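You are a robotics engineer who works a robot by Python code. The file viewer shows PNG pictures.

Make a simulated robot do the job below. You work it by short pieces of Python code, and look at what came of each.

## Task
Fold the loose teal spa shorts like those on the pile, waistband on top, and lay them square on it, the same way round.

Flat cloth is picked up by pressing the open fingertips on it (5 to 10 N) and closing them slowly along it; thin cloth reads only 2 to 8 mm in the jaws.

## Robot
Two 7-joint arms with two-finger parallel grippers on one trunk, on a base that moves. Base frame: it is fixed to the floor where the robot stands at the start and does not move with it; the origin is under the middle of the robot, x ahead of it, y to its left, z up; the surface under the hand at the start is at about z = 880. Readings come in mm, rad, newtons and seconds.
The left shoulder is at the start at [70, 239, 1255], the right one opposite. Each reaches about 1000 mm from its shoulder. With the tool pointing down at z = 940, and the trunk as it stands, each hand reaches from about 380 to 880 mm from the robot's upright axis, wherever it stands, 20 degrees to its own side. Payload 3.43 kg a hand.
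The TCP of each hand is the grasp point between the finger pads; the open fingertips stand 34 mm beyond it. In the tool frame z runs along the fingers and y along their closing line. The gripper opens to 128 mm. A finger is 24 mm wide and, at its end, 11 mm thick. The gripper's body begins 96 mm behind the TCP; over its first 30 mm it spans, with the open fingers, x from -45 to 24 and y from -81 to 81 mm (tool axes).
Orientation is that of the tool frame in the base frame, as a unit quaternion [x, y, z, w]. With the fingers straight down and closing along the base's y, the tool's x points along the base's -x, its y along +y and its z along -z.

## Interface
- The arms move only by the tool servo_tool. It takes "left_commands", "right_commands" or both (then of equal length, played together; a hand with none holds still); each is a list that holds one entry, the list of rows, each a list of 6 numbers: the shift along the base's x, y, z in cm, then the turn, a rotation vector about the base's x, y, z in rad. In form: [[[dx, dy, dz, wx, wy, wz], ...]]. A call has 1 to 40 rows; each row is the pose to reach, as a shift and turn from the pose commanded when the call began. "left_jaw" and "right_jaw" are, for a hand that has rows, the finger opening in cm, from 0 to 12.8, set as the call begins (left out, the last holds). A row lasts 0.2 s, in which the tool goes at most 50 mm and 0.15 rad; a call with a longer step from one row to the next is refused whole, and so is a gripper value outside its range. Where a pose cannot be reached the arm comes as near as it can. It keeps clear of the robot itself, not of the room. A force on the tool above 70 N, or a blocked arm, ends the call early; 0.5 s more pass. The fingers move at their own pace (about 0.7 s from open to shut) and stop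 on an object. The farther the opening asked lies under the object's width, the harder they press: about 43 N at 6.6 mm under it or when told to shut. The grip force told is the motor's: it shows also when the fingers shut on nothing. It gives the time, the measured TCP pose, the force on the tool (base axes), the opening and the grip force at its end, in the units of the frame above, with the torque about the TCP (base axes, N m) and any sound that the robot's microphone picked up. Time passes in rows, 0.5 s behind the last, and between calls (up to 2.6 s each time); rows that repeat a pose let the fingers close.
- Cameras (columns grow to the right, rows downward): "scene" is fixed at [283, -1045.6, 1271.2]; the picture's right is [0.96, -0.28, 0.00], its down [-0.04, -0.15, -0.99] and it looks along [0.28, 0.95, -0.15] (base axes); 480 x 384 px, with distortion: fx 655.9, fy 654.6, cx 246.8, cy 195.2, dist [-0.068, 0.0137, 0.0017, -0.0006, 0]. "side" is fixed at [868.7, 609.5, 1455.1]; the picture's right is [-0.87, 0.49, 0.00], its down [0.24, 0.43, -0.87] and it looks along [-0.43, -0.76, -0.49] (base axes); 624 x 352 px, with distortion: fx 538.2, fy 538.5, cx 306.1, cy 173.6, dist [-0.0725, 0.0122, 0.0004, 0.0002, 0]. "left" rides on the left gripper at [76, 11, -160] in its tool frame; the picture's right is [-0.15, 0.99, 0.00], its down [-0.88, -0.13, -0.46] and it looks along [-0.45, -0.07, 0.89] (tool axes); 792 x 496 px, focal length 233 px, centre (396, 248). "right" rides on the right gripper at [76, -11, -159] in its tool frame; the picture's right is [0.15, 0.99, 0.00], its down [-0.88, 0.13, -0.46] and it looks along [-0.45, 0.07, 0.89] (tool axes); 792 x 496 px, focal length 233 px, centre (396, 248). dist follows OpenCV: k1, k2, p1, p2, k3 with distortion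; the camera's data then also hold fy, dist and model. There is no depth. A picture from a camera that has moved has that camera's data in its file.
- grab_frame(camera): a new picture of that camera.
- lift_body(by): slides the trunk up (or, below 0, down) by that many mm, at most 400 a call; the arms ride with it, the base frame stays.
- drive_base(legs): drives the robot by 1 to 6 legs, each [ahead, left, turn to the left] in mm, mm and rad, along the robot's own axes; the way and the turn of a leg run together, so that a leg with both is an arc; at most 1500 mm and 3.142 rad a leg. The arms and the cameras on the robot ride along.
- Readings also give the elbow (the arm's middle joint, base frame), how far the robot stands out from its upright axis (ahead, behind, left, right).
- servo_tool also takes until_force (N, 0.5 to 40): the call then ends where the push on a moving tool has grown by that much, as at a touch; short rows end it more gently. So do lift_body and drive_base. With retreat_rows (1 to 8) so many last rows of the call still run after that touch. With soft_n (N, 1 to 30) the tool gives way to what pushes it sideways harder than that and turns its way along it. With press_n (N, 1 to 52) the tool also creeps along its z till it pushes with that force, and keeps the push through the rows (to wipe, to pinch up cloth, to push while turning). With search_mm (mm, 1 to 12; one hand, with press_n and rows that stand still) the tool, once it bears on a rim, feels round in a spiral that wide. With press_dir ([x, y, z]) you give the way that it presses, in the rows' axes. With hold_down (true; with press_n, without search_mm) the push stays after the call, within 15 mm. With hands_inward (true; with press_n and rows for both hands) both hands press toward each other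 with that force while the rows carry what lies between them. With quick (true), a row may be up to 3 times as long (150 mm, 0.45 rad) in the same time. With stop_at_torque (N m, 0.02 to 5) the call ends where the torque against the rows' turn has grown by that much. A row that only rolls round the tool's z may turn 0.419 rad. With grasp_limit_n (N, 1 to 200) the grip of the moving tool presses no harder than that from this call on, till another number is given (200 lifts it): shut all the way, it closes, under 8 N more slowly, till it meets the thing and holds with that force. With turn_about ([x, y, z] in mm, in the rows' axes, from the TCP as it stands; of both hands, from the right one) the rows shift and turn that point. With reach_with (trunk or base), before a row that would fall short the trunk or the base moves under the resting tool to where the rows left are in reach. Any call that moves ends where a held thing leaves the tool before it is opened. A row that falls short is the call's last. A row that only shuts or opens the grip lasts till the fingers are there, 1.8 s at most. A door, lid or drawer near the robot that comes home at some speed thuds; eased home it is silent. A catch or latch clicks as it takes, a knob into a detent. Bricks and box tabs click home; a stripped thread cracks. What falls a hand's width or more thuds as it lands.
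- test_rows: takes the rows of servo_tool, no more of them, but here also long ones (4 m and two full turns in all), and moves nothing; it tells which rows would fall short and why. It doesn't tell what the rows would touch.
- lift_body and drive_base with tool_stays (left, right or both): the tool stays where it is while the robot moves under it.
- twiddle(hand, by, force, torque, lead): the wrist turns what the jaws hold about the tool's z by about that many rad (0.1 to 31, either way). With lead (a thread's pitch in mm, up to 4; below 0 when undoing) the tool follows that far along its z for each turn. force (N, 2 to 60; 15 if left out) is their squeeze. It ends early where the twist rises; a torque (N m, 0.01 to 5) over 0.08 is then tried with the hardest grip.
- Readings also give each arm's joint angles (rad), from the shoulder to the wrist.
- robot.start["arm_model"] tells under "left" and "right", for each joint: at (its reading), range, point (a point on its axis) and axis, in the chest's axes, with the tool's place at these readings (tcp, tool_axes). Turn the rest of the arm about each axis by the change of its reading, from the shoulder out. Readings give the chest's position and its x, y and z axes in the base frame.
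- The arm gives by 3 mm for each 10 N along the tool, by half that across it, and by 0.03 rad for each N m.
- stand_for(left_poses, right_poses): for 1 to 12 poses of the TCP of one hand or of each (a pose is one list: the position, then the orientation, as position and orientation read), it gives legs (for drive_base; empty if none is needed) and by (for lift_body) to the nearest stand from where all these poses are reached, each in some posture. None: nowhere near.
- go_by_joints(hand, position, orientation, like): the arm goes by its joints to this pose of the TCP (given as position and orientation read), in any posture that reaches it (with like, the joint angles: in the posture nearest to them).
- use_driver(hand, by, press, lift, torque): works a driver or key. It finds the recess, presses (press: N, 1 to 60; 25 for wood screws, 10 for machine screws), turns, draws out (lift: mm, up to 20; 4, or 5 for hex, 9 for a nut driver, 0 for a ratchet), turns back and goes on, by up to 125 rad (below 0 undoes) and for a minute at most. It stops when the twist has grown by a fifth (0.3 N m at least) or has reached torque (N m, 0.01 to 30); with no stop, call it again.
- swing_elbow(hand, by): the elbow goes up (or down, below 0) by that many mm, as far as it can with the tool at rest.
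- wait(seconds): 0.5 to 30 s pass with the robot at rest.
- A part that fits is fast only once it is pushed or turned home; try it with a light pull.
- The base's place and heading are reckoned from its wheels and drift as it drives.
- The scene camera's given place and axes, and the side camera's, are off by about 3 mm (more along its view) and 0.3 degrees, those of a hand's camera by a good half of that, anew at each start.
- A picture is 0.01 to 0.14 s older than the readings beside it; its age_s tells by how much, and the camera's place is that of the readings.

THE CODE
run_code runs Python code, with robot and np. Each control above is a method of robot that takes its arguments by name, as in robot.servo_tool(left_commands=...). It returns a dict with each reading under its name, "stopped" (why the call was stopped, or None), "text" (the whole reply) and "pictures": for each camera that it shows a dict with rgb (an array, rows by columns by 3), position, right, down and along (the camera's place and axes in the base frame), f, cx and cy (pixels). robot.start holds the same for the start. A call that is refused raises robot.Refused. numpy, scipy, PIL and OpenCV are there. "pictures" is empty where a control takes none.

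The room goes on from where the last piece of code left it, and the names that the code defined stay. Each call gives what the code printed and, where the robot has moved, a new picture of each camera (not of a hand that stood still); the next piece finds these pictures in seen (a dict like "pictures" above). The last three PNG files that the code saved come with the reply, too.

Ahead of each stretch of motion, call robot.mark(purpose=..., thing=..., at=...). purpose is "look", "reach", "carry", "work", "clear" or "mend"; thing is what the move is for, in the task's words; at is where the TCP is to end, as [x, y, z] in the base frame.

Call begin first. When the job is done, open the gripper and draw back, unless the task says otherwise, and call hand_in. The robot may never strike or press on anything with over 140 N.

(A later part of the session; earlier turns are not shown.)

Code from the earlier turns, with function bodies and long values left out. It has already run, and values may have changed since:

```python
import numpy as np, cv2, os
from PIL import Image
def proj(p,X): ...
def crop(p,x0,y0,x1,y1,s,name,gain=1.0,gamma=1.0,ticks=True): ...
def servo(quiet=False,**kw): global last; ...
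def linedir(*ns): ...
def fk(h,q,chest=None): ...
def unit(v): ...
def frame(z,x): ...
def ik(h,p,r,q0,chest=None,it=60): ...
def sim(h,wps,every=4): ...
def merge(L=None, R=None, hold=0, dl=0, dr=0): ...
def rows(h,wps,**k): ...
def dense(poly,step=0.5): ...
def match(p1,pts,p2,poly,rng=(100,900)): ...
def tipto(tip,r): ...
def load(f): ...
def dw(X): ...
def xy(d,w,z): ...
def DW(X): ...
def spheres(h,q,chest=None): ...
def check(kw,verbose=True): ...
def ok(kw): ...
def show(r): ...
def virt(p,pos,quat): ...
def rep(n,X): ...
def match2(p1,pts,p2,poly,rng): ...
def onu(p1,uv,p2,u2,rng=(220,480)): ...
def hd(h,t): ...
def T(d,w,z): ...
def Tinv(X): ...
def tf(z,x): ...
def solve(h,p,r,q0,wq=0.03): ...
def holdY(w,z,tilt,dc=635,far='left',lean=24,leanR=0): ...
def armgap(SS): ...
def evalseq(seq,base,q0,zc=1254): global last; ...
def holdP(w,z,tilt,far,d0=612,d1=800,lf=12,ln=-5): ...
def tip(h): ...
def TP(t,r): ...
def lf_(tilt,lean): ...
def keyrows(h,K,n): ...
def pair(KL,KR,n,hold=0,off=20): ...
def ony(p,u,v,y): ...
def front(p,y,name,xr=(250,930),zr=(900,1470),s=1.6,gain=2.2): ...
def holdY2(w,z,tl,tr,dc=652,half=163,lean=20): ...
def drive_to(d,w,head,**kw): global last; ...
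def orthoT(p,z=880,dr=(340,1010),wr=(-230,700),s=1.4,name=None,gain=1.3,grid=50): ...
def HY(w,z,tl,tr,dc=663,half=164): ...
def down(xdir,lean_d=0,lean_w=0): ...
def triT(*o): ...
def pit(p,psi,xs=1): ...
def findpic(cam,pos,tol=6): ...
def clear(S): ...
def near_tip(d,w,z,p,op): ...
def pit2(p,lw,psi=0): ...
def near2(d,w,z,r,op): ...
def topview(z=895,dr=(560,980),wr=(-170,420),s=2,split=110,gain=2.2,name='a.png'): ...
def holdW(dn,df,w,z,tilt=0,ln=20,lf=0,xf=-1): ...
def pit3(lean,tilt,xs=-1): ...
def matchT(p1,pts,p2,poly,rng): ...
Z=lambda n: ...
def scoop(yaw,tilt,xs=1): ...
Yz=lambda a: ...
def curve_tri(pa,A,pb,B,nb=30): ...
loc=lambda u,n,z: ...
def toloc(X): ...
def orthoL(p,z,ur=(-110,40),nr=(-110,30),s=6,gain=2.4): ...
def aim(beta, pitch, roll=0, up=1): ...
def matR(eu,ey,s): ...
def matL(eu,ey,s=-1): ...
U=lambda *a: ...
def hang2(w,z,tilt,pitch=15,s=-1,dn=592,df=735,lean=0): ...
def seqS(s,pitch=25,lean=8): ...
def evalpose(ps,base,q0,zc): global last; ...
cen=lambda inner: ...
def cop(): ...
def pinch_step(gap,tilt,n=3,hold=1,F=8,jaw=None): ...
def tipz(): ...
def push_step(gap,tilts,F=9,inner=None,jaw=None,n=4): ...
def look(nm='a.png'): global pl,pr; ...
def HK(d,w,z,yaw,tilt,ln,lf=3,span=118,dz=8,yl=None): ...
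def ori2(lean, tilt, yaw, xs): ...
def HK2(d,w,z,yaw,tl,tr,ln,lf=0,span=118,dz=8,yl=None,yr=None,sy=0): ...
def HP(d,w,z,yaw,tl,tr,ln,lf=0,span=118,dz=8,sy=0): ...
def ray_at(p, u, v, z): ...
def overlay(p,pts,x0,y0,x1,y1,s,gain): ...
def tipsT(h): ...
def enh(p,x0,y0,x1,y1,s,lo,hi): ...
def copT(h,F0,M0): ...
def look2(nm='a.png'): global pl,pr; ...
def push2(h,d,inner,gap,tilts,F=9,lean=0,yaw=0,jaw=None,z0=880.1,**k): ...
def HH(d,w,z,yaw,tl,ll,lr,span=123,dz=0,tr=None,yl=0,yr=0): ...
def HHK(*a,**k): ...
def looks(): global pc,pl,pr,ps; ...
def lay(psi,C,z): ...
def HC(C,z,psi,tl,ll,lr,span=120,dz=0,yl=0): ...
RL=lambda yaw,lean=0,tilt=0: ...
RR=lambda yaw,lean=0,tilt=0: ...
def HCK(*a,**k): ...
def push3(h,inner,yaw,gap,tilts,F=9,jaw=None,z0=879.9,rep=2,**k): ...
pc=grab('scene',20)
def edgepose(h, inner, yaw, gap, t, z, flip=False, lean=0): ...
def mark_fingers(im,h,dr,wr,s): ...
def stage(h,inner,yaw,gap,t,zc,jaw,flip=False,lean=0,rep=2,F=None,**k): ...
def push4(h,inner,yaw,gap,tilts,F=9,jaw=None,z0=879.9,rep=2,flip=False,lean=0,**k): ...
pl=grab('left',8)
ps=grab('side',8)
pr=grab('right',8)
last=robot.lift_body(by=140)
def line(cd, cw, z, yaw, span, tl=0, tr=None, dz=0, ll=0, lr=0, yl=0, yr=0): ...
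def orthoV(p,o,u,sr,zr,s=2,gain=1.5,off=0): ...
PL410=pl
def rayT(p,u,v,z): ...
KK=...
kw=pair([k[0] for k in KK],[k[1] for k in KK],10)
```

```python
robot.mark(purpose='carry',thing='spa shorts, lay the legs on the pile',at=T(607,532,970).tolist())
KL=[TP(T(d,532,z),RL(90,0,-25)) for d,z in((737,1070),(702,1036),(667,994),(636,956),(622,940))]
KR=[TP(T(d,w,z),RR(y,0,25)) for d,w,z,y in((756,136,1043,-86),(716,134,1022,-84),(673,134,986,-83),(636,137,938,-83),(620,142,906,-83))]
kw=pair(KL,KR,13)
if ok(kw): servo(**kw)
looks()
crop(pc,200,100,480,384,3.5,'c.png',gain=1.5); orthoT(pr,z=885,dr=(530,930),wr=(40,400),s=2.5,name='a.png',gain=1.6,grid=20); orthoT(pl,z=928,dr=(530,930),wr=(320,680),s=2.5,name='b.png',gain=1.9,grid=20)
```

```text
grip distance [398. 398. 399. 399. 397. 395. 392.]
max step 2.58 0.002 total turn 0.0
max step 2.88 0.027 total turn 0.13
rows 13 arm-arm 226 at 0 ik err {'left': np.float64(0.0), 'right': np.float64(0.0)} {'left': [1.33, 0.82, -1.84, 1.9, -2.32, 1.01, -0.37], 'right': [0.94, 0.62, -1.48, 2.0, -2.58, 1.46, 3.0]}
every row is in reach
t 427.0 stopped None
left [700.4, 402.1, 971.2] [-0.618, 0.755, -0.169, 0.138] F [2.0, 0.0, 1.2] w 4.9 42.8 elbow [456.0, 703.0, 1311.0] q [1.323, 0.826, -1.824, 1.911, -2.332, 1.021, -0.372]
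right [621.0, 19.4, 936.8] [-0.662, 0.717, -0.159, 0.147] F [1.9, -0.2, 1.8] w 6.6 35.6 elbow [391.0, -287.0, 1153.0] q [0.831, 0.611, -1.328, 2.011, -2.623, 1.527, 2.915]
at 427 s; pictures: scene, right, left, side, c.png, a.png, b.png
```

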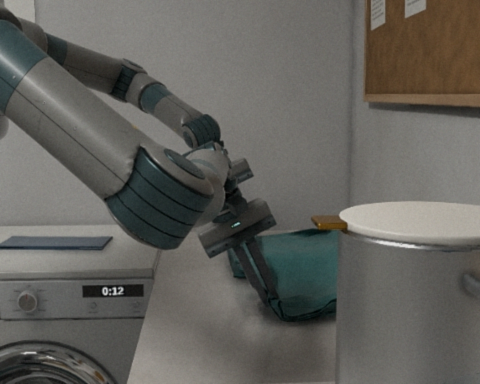

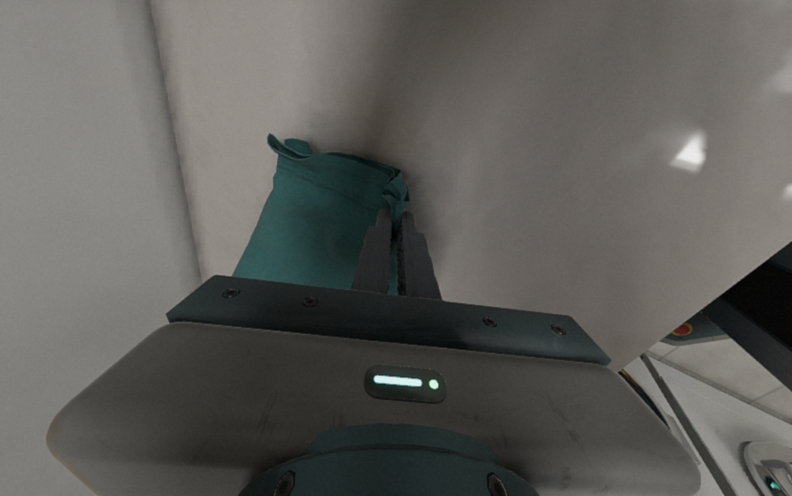

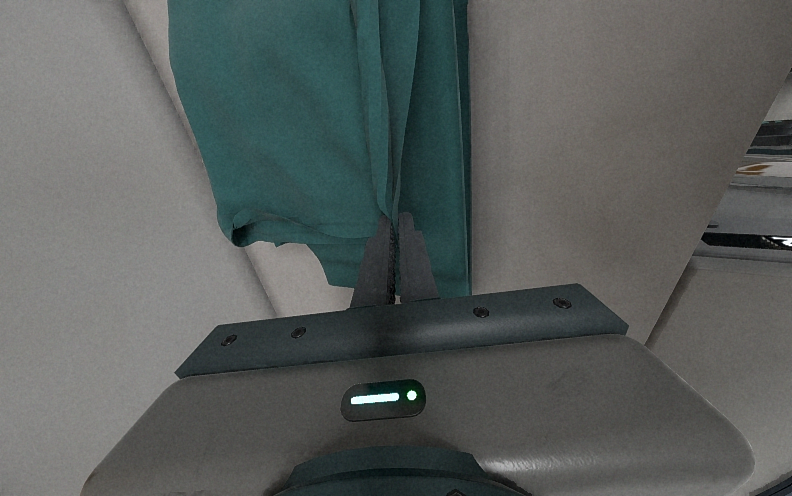

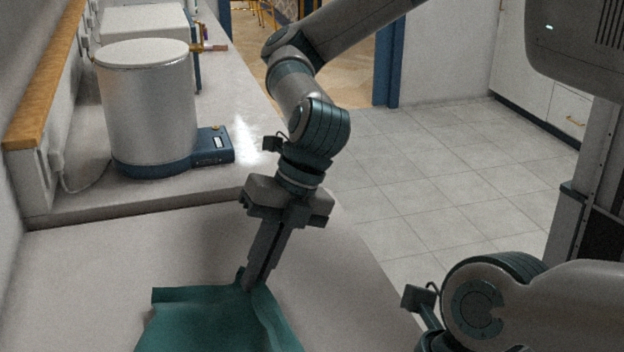

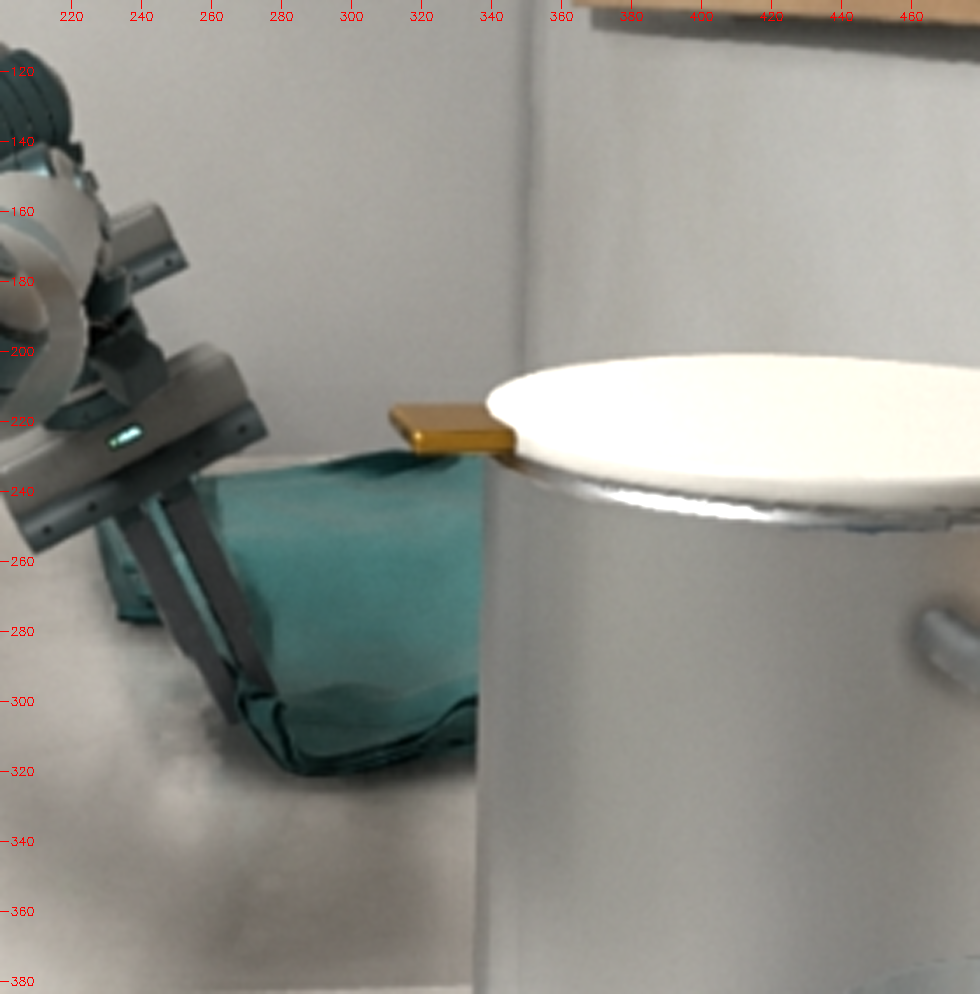

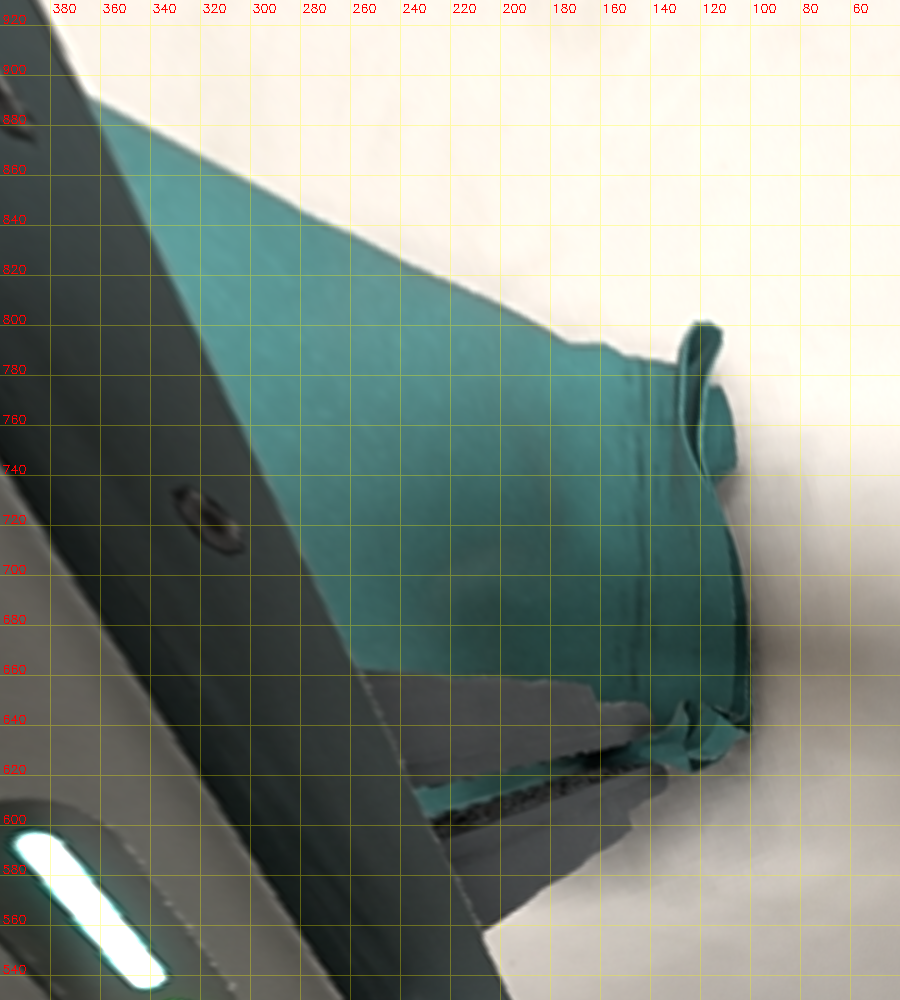

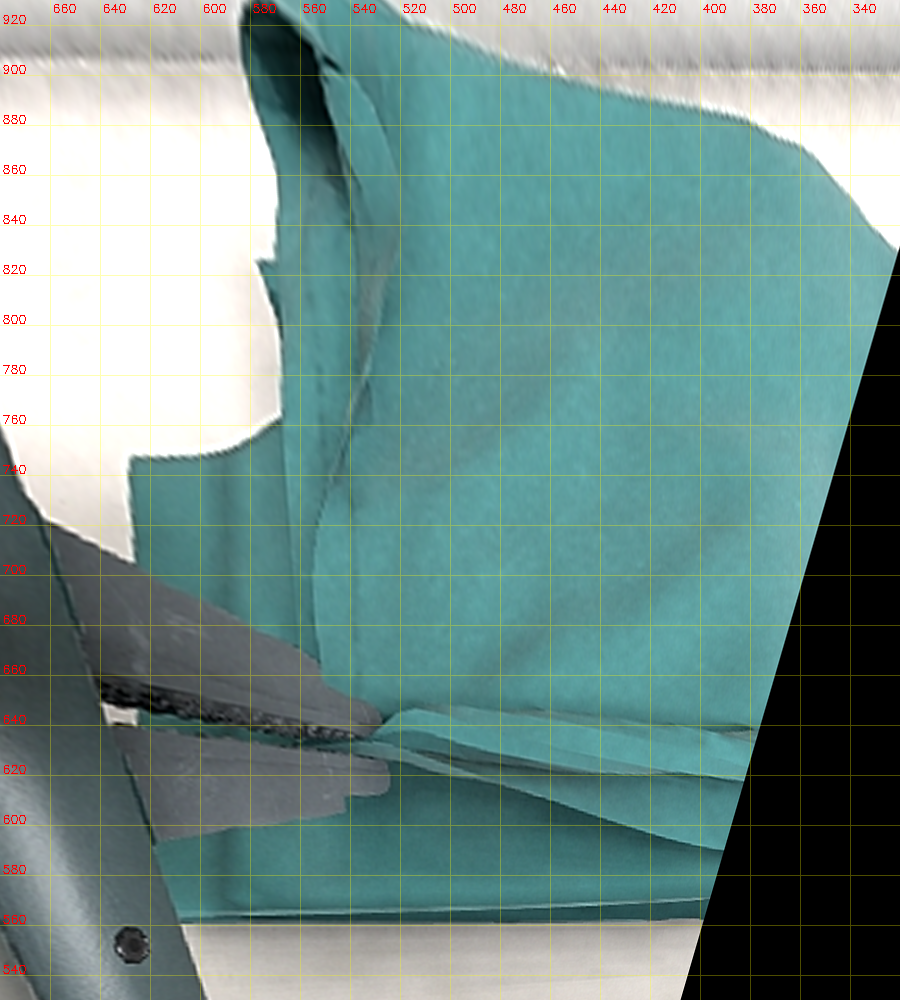

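```python
PL427=pl;PR427=pr
crop(pl,200,170,400,310,7,'a.png',gain=2.0); crop(ps,110,250,330,352,6,'b.png',gain=1.7); crop(pr,230,110,430,250,6,'c.png',gain=2.0)
print(Tinv(pl['position']),Tinv(pr['position']))
```

```text
[ 530.12231546  457.03520724 1111.7       ] [ 557.54870729   58.48323694 1085.5       ]
at 427 s; pictures: a.png, b.png, c.png
```

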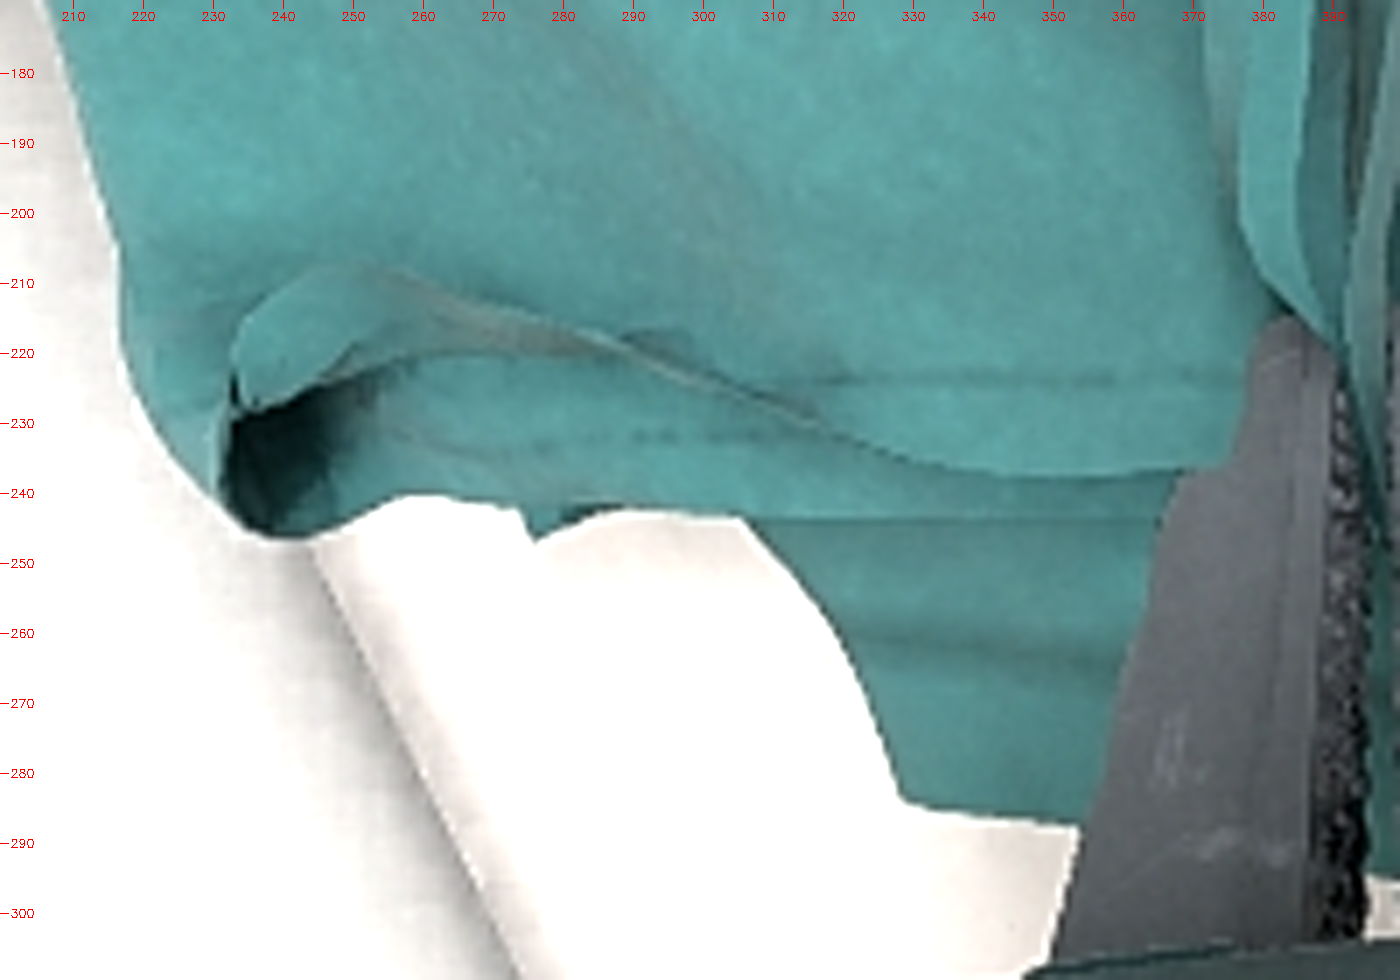

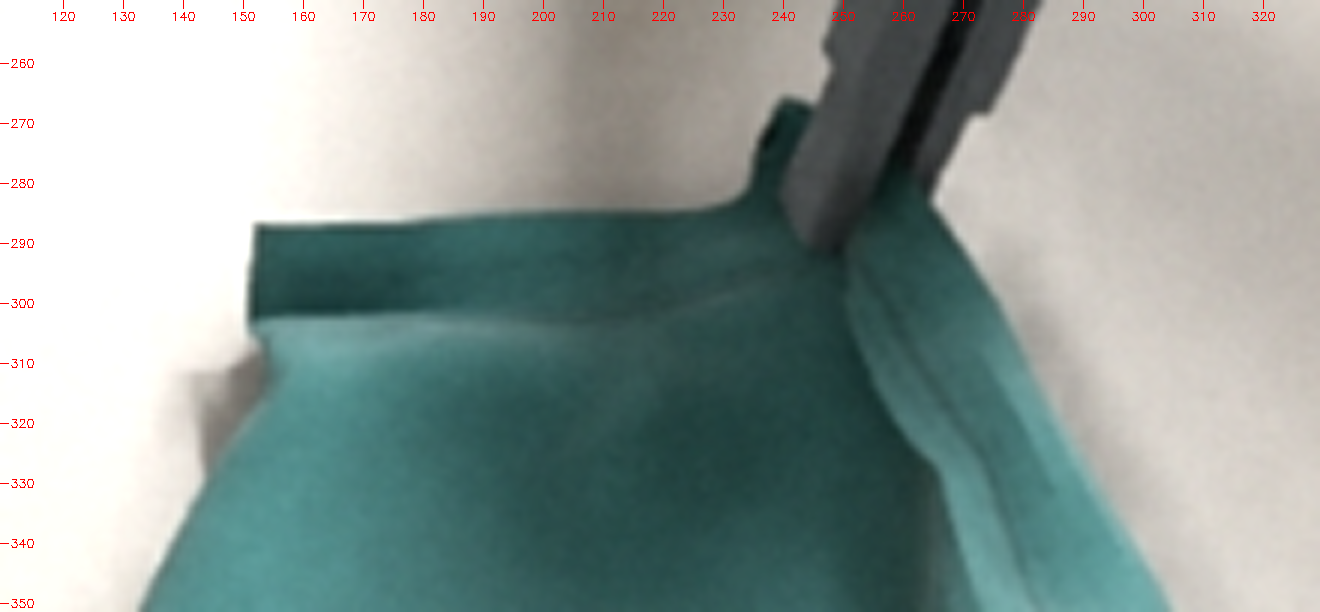

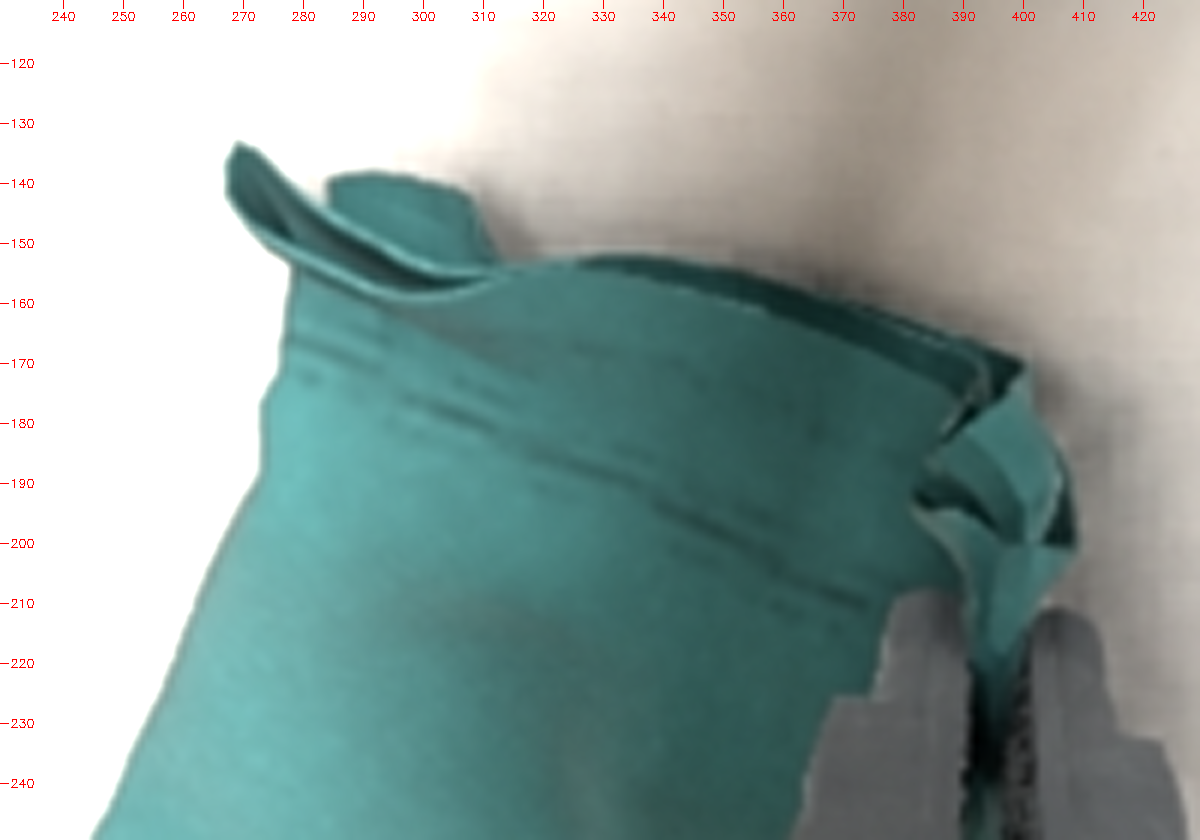

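```python
def teal(p):
    im=p['rgb'].astype(np.float32); return ((im[...,1]-im[...,0])/(im[...,1]+8)>0.22).astype(np.uint8)
def inmask(p,m,X):
    uv=proj(p,X); u=np.round(uv[...,0]).astype(int); v=np.round(uv[...,1]).astype(int)
    okk=(u>=0)&(u<m.shape[1])&(v>=0)&(v<m.shape[0]); out=np.full(u.shape,-1); out[okk]=m[v[okk],u[okk]]; return out
ms={k:teal(p) for k,p in (('l',pl),('r',pr),('s',ps))}
ds=np.arange(700,960,1.)
for w in (180,220,260,290,320,350,380,420,460,500,540):
    s=f'w={w}: '
    for z in (885,900,915,930,945,960):
        X=np.array([T(d,w,z) for d in ds]); s+=f' z{z}:'
        for k,p in (('l',pl),('r',pr),('s',ps)):
            v=inmask(p,ms[k],X); i=np.where(v==1)[0]
            s+=(f'{k}{ds[i[-1]]:.0f}' if len(i) and i[-1]+1<len(v) and v[i[-1]+1]==0 else '')
    print(s)
for X in [(620,532,940),(700,550,935),(760,550,940),(790,545,950),(780,380,935)]: print(X,proj(pc,T(*X)).round())
crop(pl,150,0,480,200,4,'a.png',gain=2.0); crop(pc,215,210,345,330,9,'b.png',gain=1.6)
```

```text
w=180:  z885:r794s788 z900:r782s780 z915:r768s768 z930:r756s762 z945:r741s764 z960:r728s760
w=220:  z885:r815 z900:r800 z915:r788s789 z930:r774s781 z945:r762s772 z960:r749s761
w=260:  z885:r835 z900:r821 z915:r808 z930:r795 z945:r782s790 z960:s783
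w=290:  z885:r850 z900:r837 z915:r825 z930:r811 z945: z960:
w=320:  z885:l929r866 z900:l893r852 z915:l855 z930: z945: z960:
w=350:  z885:l954r882 z900:l923 z915:l891 z930:l853 z945:l817 z960:l781
w=380:  z885: z900:l937 z915:l907 z930:l876 z945:l842 z960:l811
w=420:  z885: z900:l946 z915:l916 z930:l886 z945:l855 z960:l824
w=460:  z885: z900:l955 z915:l925 z930:l895 z945:l865 z960:l835
w=500:  z885: z900: z915:l938 z930:l910 z945:l880 z960:l849
w=540:  z885: z900: z915: z930:l933 z945:l903 z960:l869
(620, 532, 940) [249. 236.]
(700, 550, 935) [281. 236.]
(760, 550, 940) [306. 234.]
(790, 545, 950) [319. 230.]
(780, 380, 935) [329. 252.]
at 427 s; pictures: a.png, b.png
```

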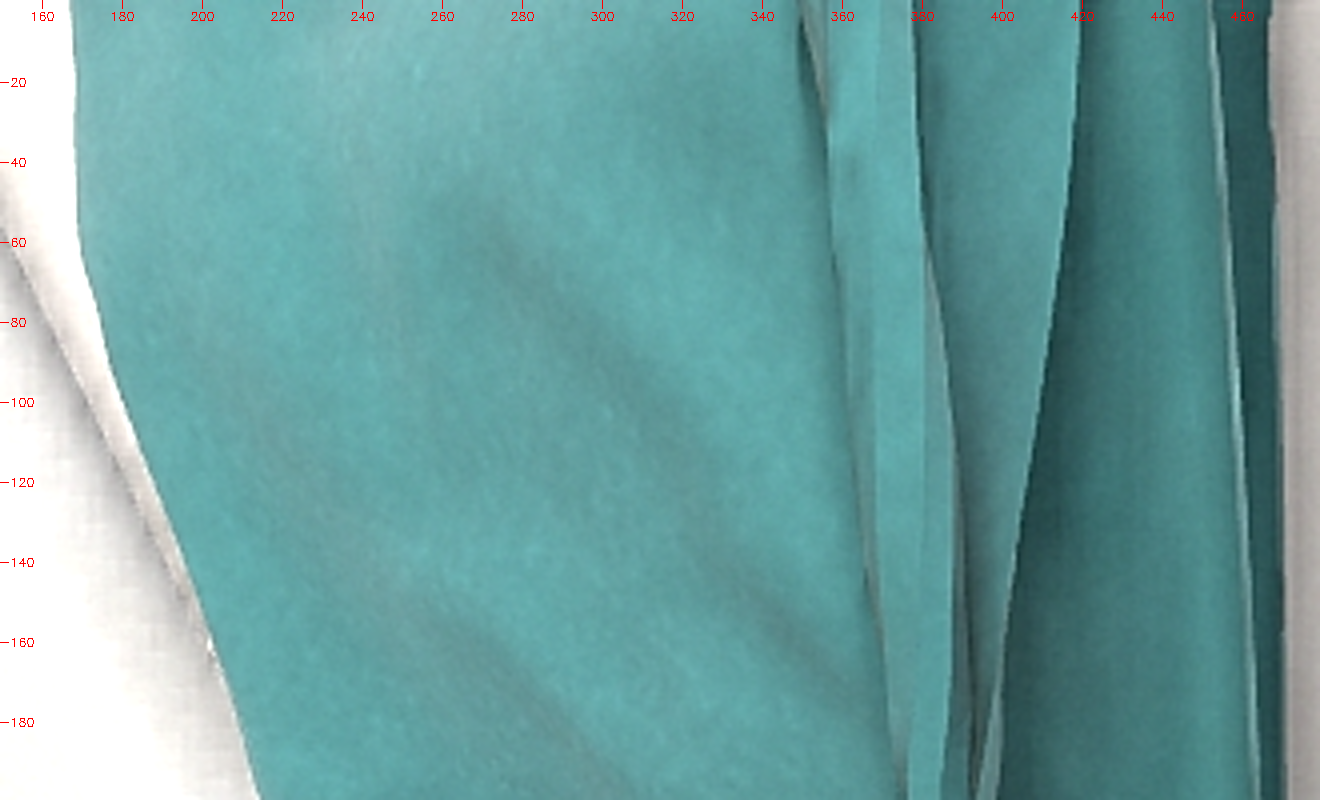

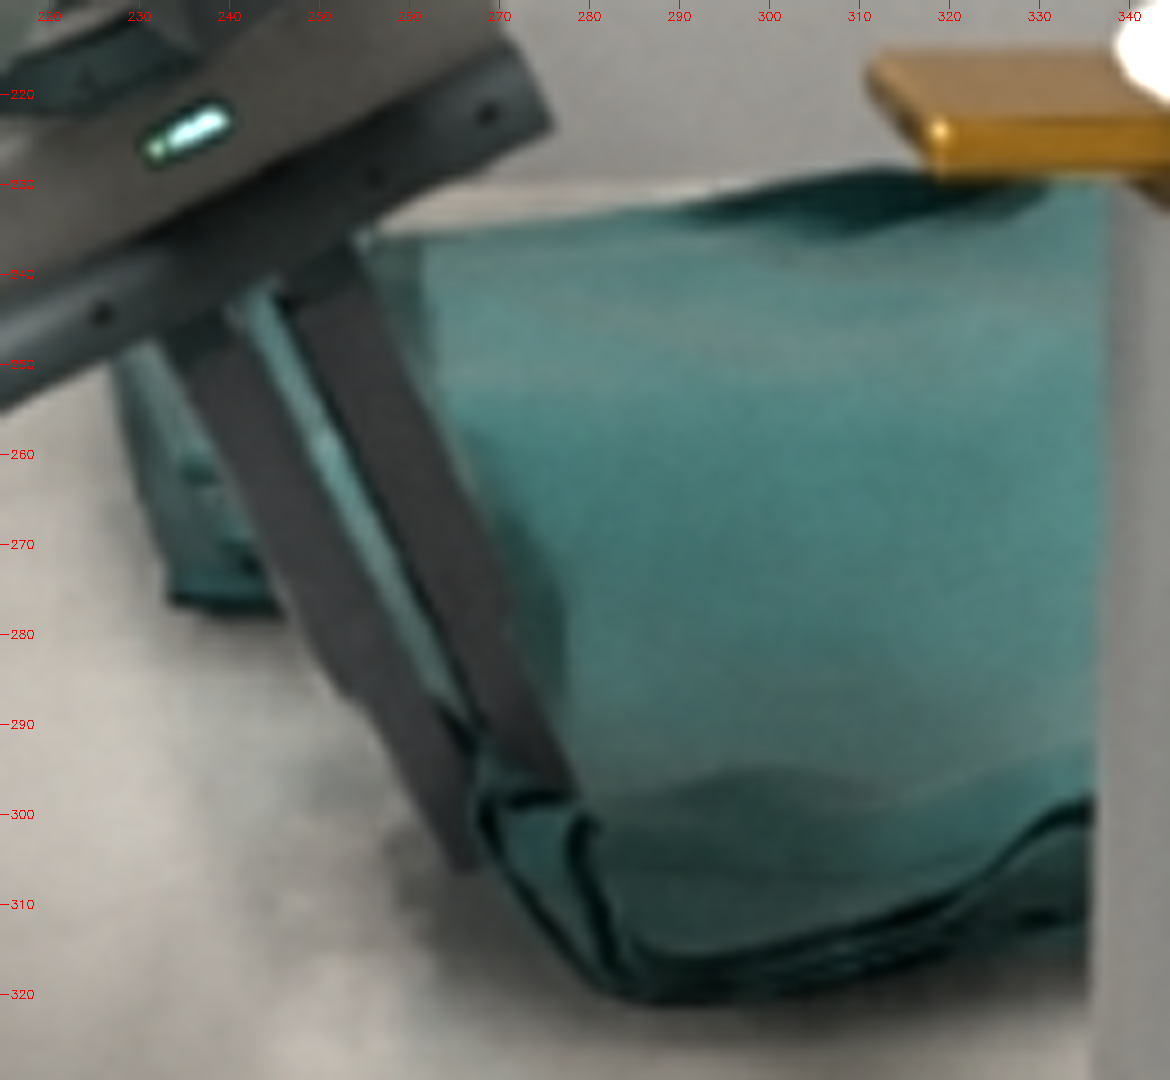

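```python
KL=[TP(T(612,531,934),RL(90,0,-22))]; KR=[TP(T(610,146,891),RR(-84,0,22))]
kw=pair(KL,KR,3)
if ok(kw): servo(**kw)
robot.mark(purpose='clear',thing='spa shorts, unroll the centre fold and let go',at=T(540,531,1000).tolist())
KL=[TP(T(598,531,934),RL(90,0,-17)),TP(T(572,531,933),RL(90,0,-11)),TP(T(548,531,936),RL(90,0,-8)),TP(T(535,531,965),RL(90,0,-5))]
KR=[TP(T(596,146,891),RR(-84,0,17)),TP(T(570,146,890),RR(-84,0,11)),TP(T(546,146,893),RR(-84,0,8)),TP(T(533,143,922),RR(-84,0,5))]
kw=pair(KL,KR,8)
if ok(kw): servo(**kw,left_jaw=2.0,right_jaw=2.2)
looks()
crop(pc,200,200,345,340,7,'c.png',gain=1.5); orthoT(pr,z=885,dr=(500,900),wr=(40,400),s=2.5,name='a.png',gain=1.6,grid=20); orthoT(pl,z=932,dr=(500,930),wr=(320,680),s=2.5,name='b.png',gain=1.9,grid=20)
```

```text
grip distance [390. 388.]
max step 0.41 0.022 total turn 0.06
max step 0.66 0.021 total turn 0.05
rows 3 arm-arm 220 at 2 ik err {'left': np.float64(0.0), 'right': np.float64(0.0)} {'left': [1.33, 0.81, -1.84, 1.88, -2.26, 1.03, -0.41], 'right': [0.82, 0.59, -1.33, 1.96, -2.58, 1.52, 2.91]}
every row is in reach
t 428.1 stopped None
left [691.3, 403.5, 966.5] [-0.622, 0.759, -0.148, 0.122] F [3.2, -0.9, 2.3] w 5.1 43.2 elbow [459.0, 701.0, 1316.0] q [1.344, 0.819, -1.85, 1.902, -2.265, 1.028, -0.393]
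right [614.6, 23.9, 923.3] [-0.663, 0.724, -0.141, 0.129] F [1.1, -0.6, 2.8] w 6.6 35.9 elbow [391.0, -280.0, 1147.0] q [0.82, 0.592, -1.325, 1.979, -2.587, 1.529, 2.909]
grip distance [388. 388. 387. 389.]
max step 1.5 0.062 total turn 0.3
max step 1.5 0.062 total turn 0.3
rows 8 arm-arm 213 at 4 ik err {'left': np.float64(0.0), 'right': np.float64(0.0)} {'left': [1.45, 0.83, -1.87, 1.94, -1.88, 1.2, -0.54], 'right': [0.86, 0.58, -1.26, 2.04, -2.23, 1.71, 2.93]}
every row is in reach
t 431.1 stopped None
left [625.4, 416.5, 996.8] [-0.634, 0.773, -0.033, 0.025] F [0.4, -0.1, -0.7] w 20.1 0.1 elbow [461.0, 706.0, 1349.0] q [1.454, 0.834, -1.871, 1.957, -1.874, 1.199, -0.529]
right [546.8, 36.3, 954.8] [-0.671, 0.74, -0.032, 0.028] F [0.7, -0.3, -0.3] w 21.8 0.0 elbow [402.0, -276.0, 1155.0] q [0.852, 0.578, -1.251, 2.054, -2.236, 1.717, 2.943]
at 431 s; pictures: scene, right, left, side, c.png, a.png, b.png
```

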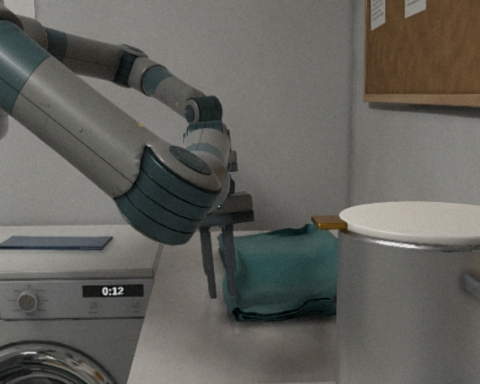

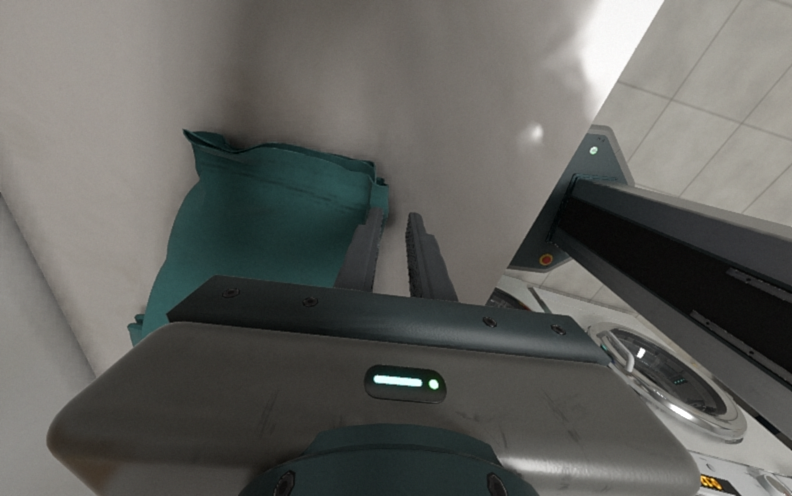

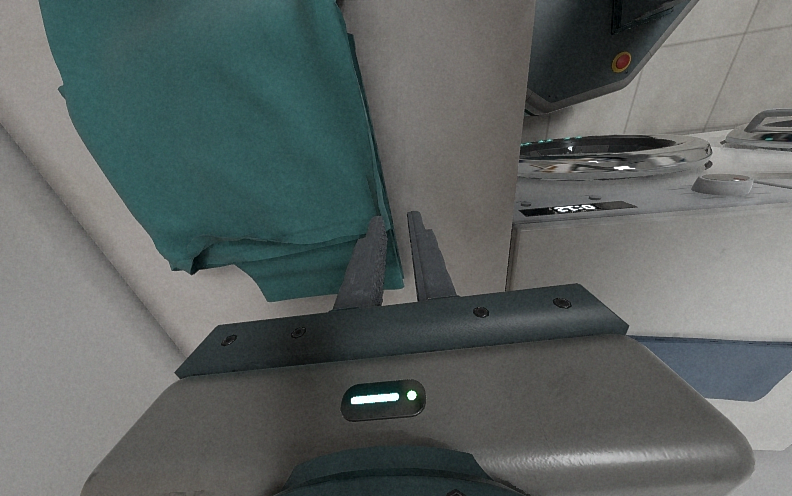

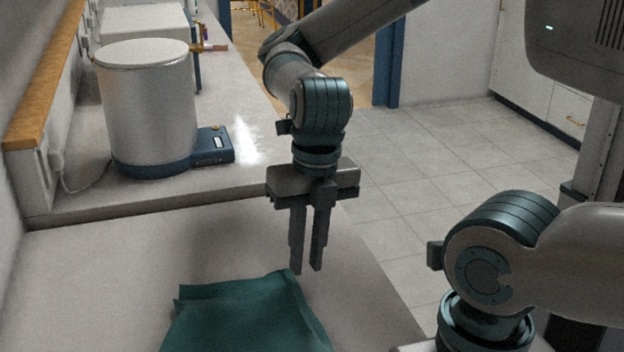

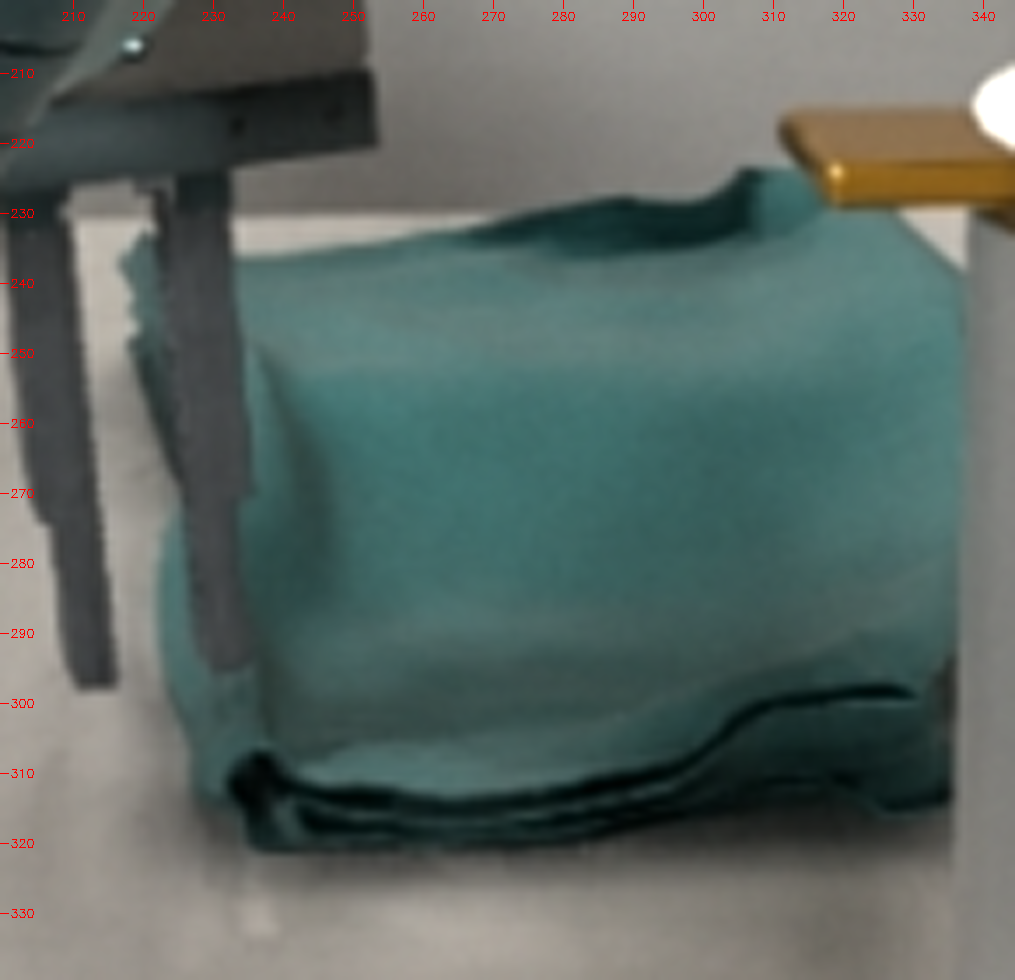

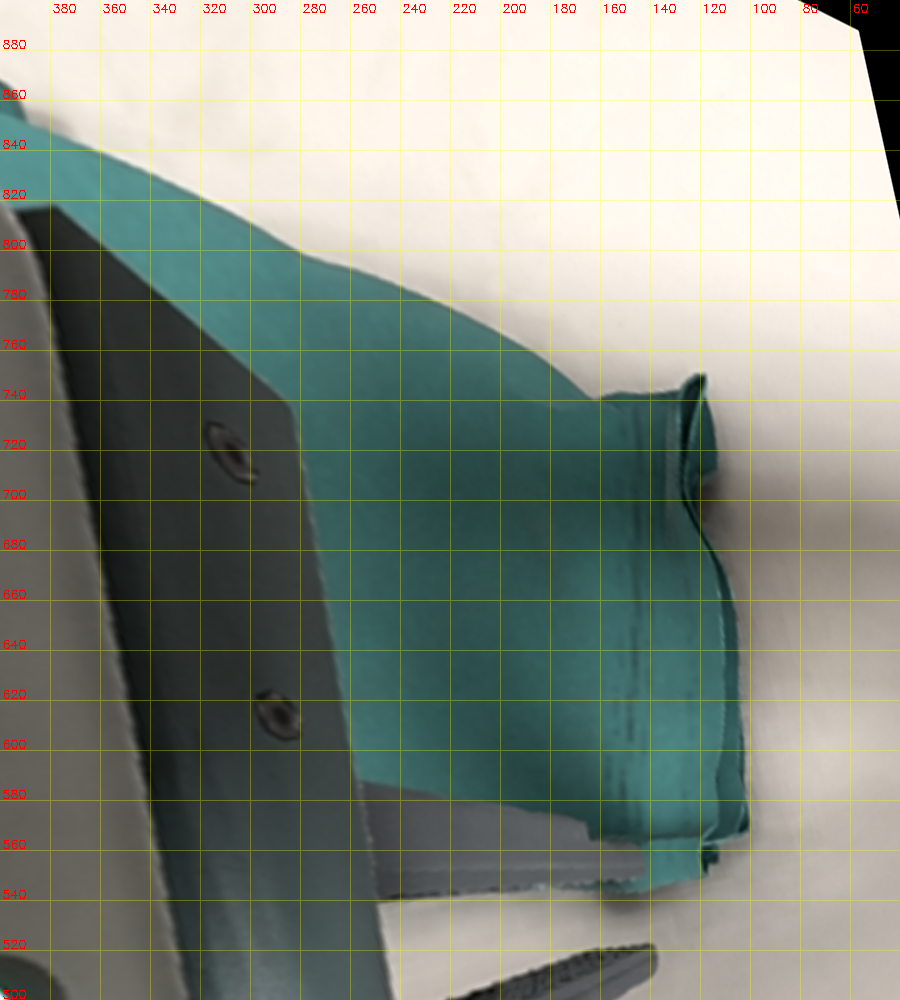

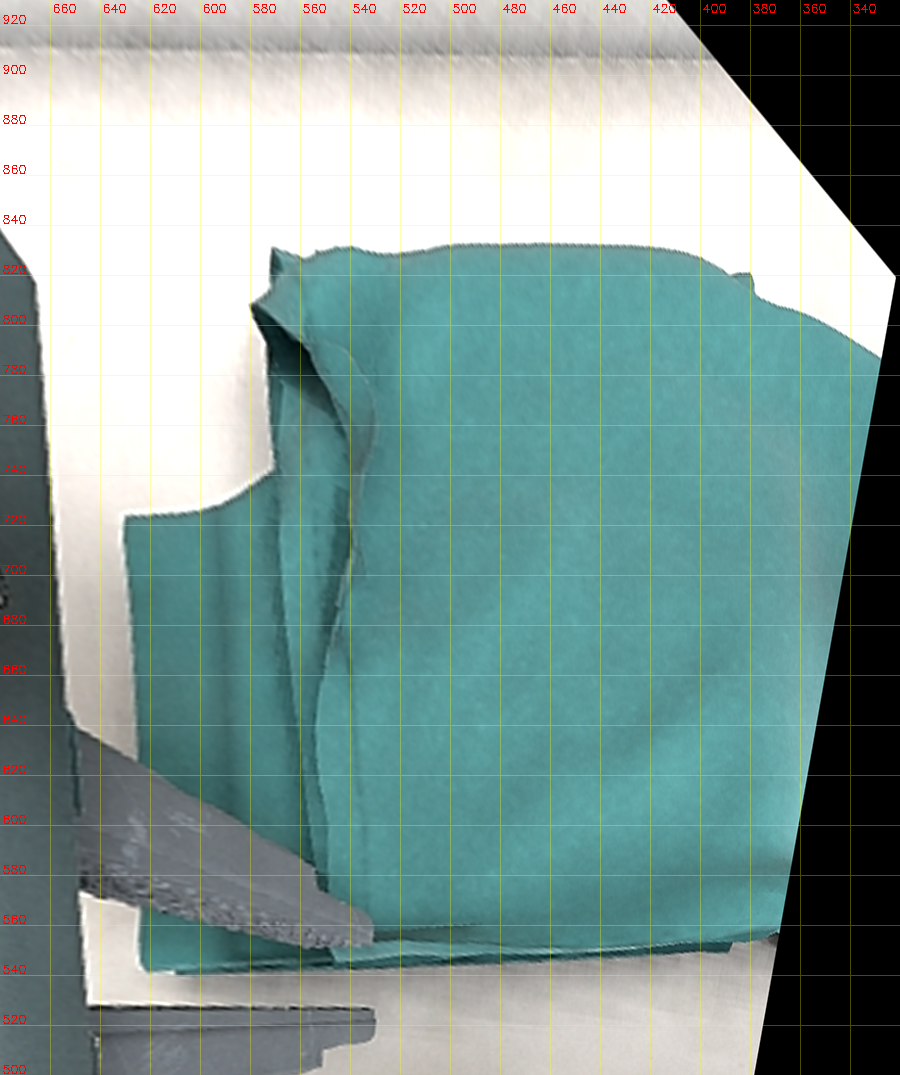

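```python
PL431=pl;PR431=pr
a=orthoT(pl,z=923,dr=(510,880),wr=(330,680),s=2.0,gain=1.9,grid=20); b=orthoT(PL410,z=923,dr=(510,880),wr=(330,680),s=2.0,gain=1.9,grid=20)
Image.fromarray(np.hstack([b,a])).save('a.png')
crop(pl,150,200,300,310,9,'b.png',gain=2.0); crop(pl,300,0,420,300,4,'c.png',gain=2.0)
print(Tinv(pl['position']))
```

```text
[ 507.92194209  456.88216286 1156.        ]
at 431 s; pictures: a.png, b.png, c.png
```

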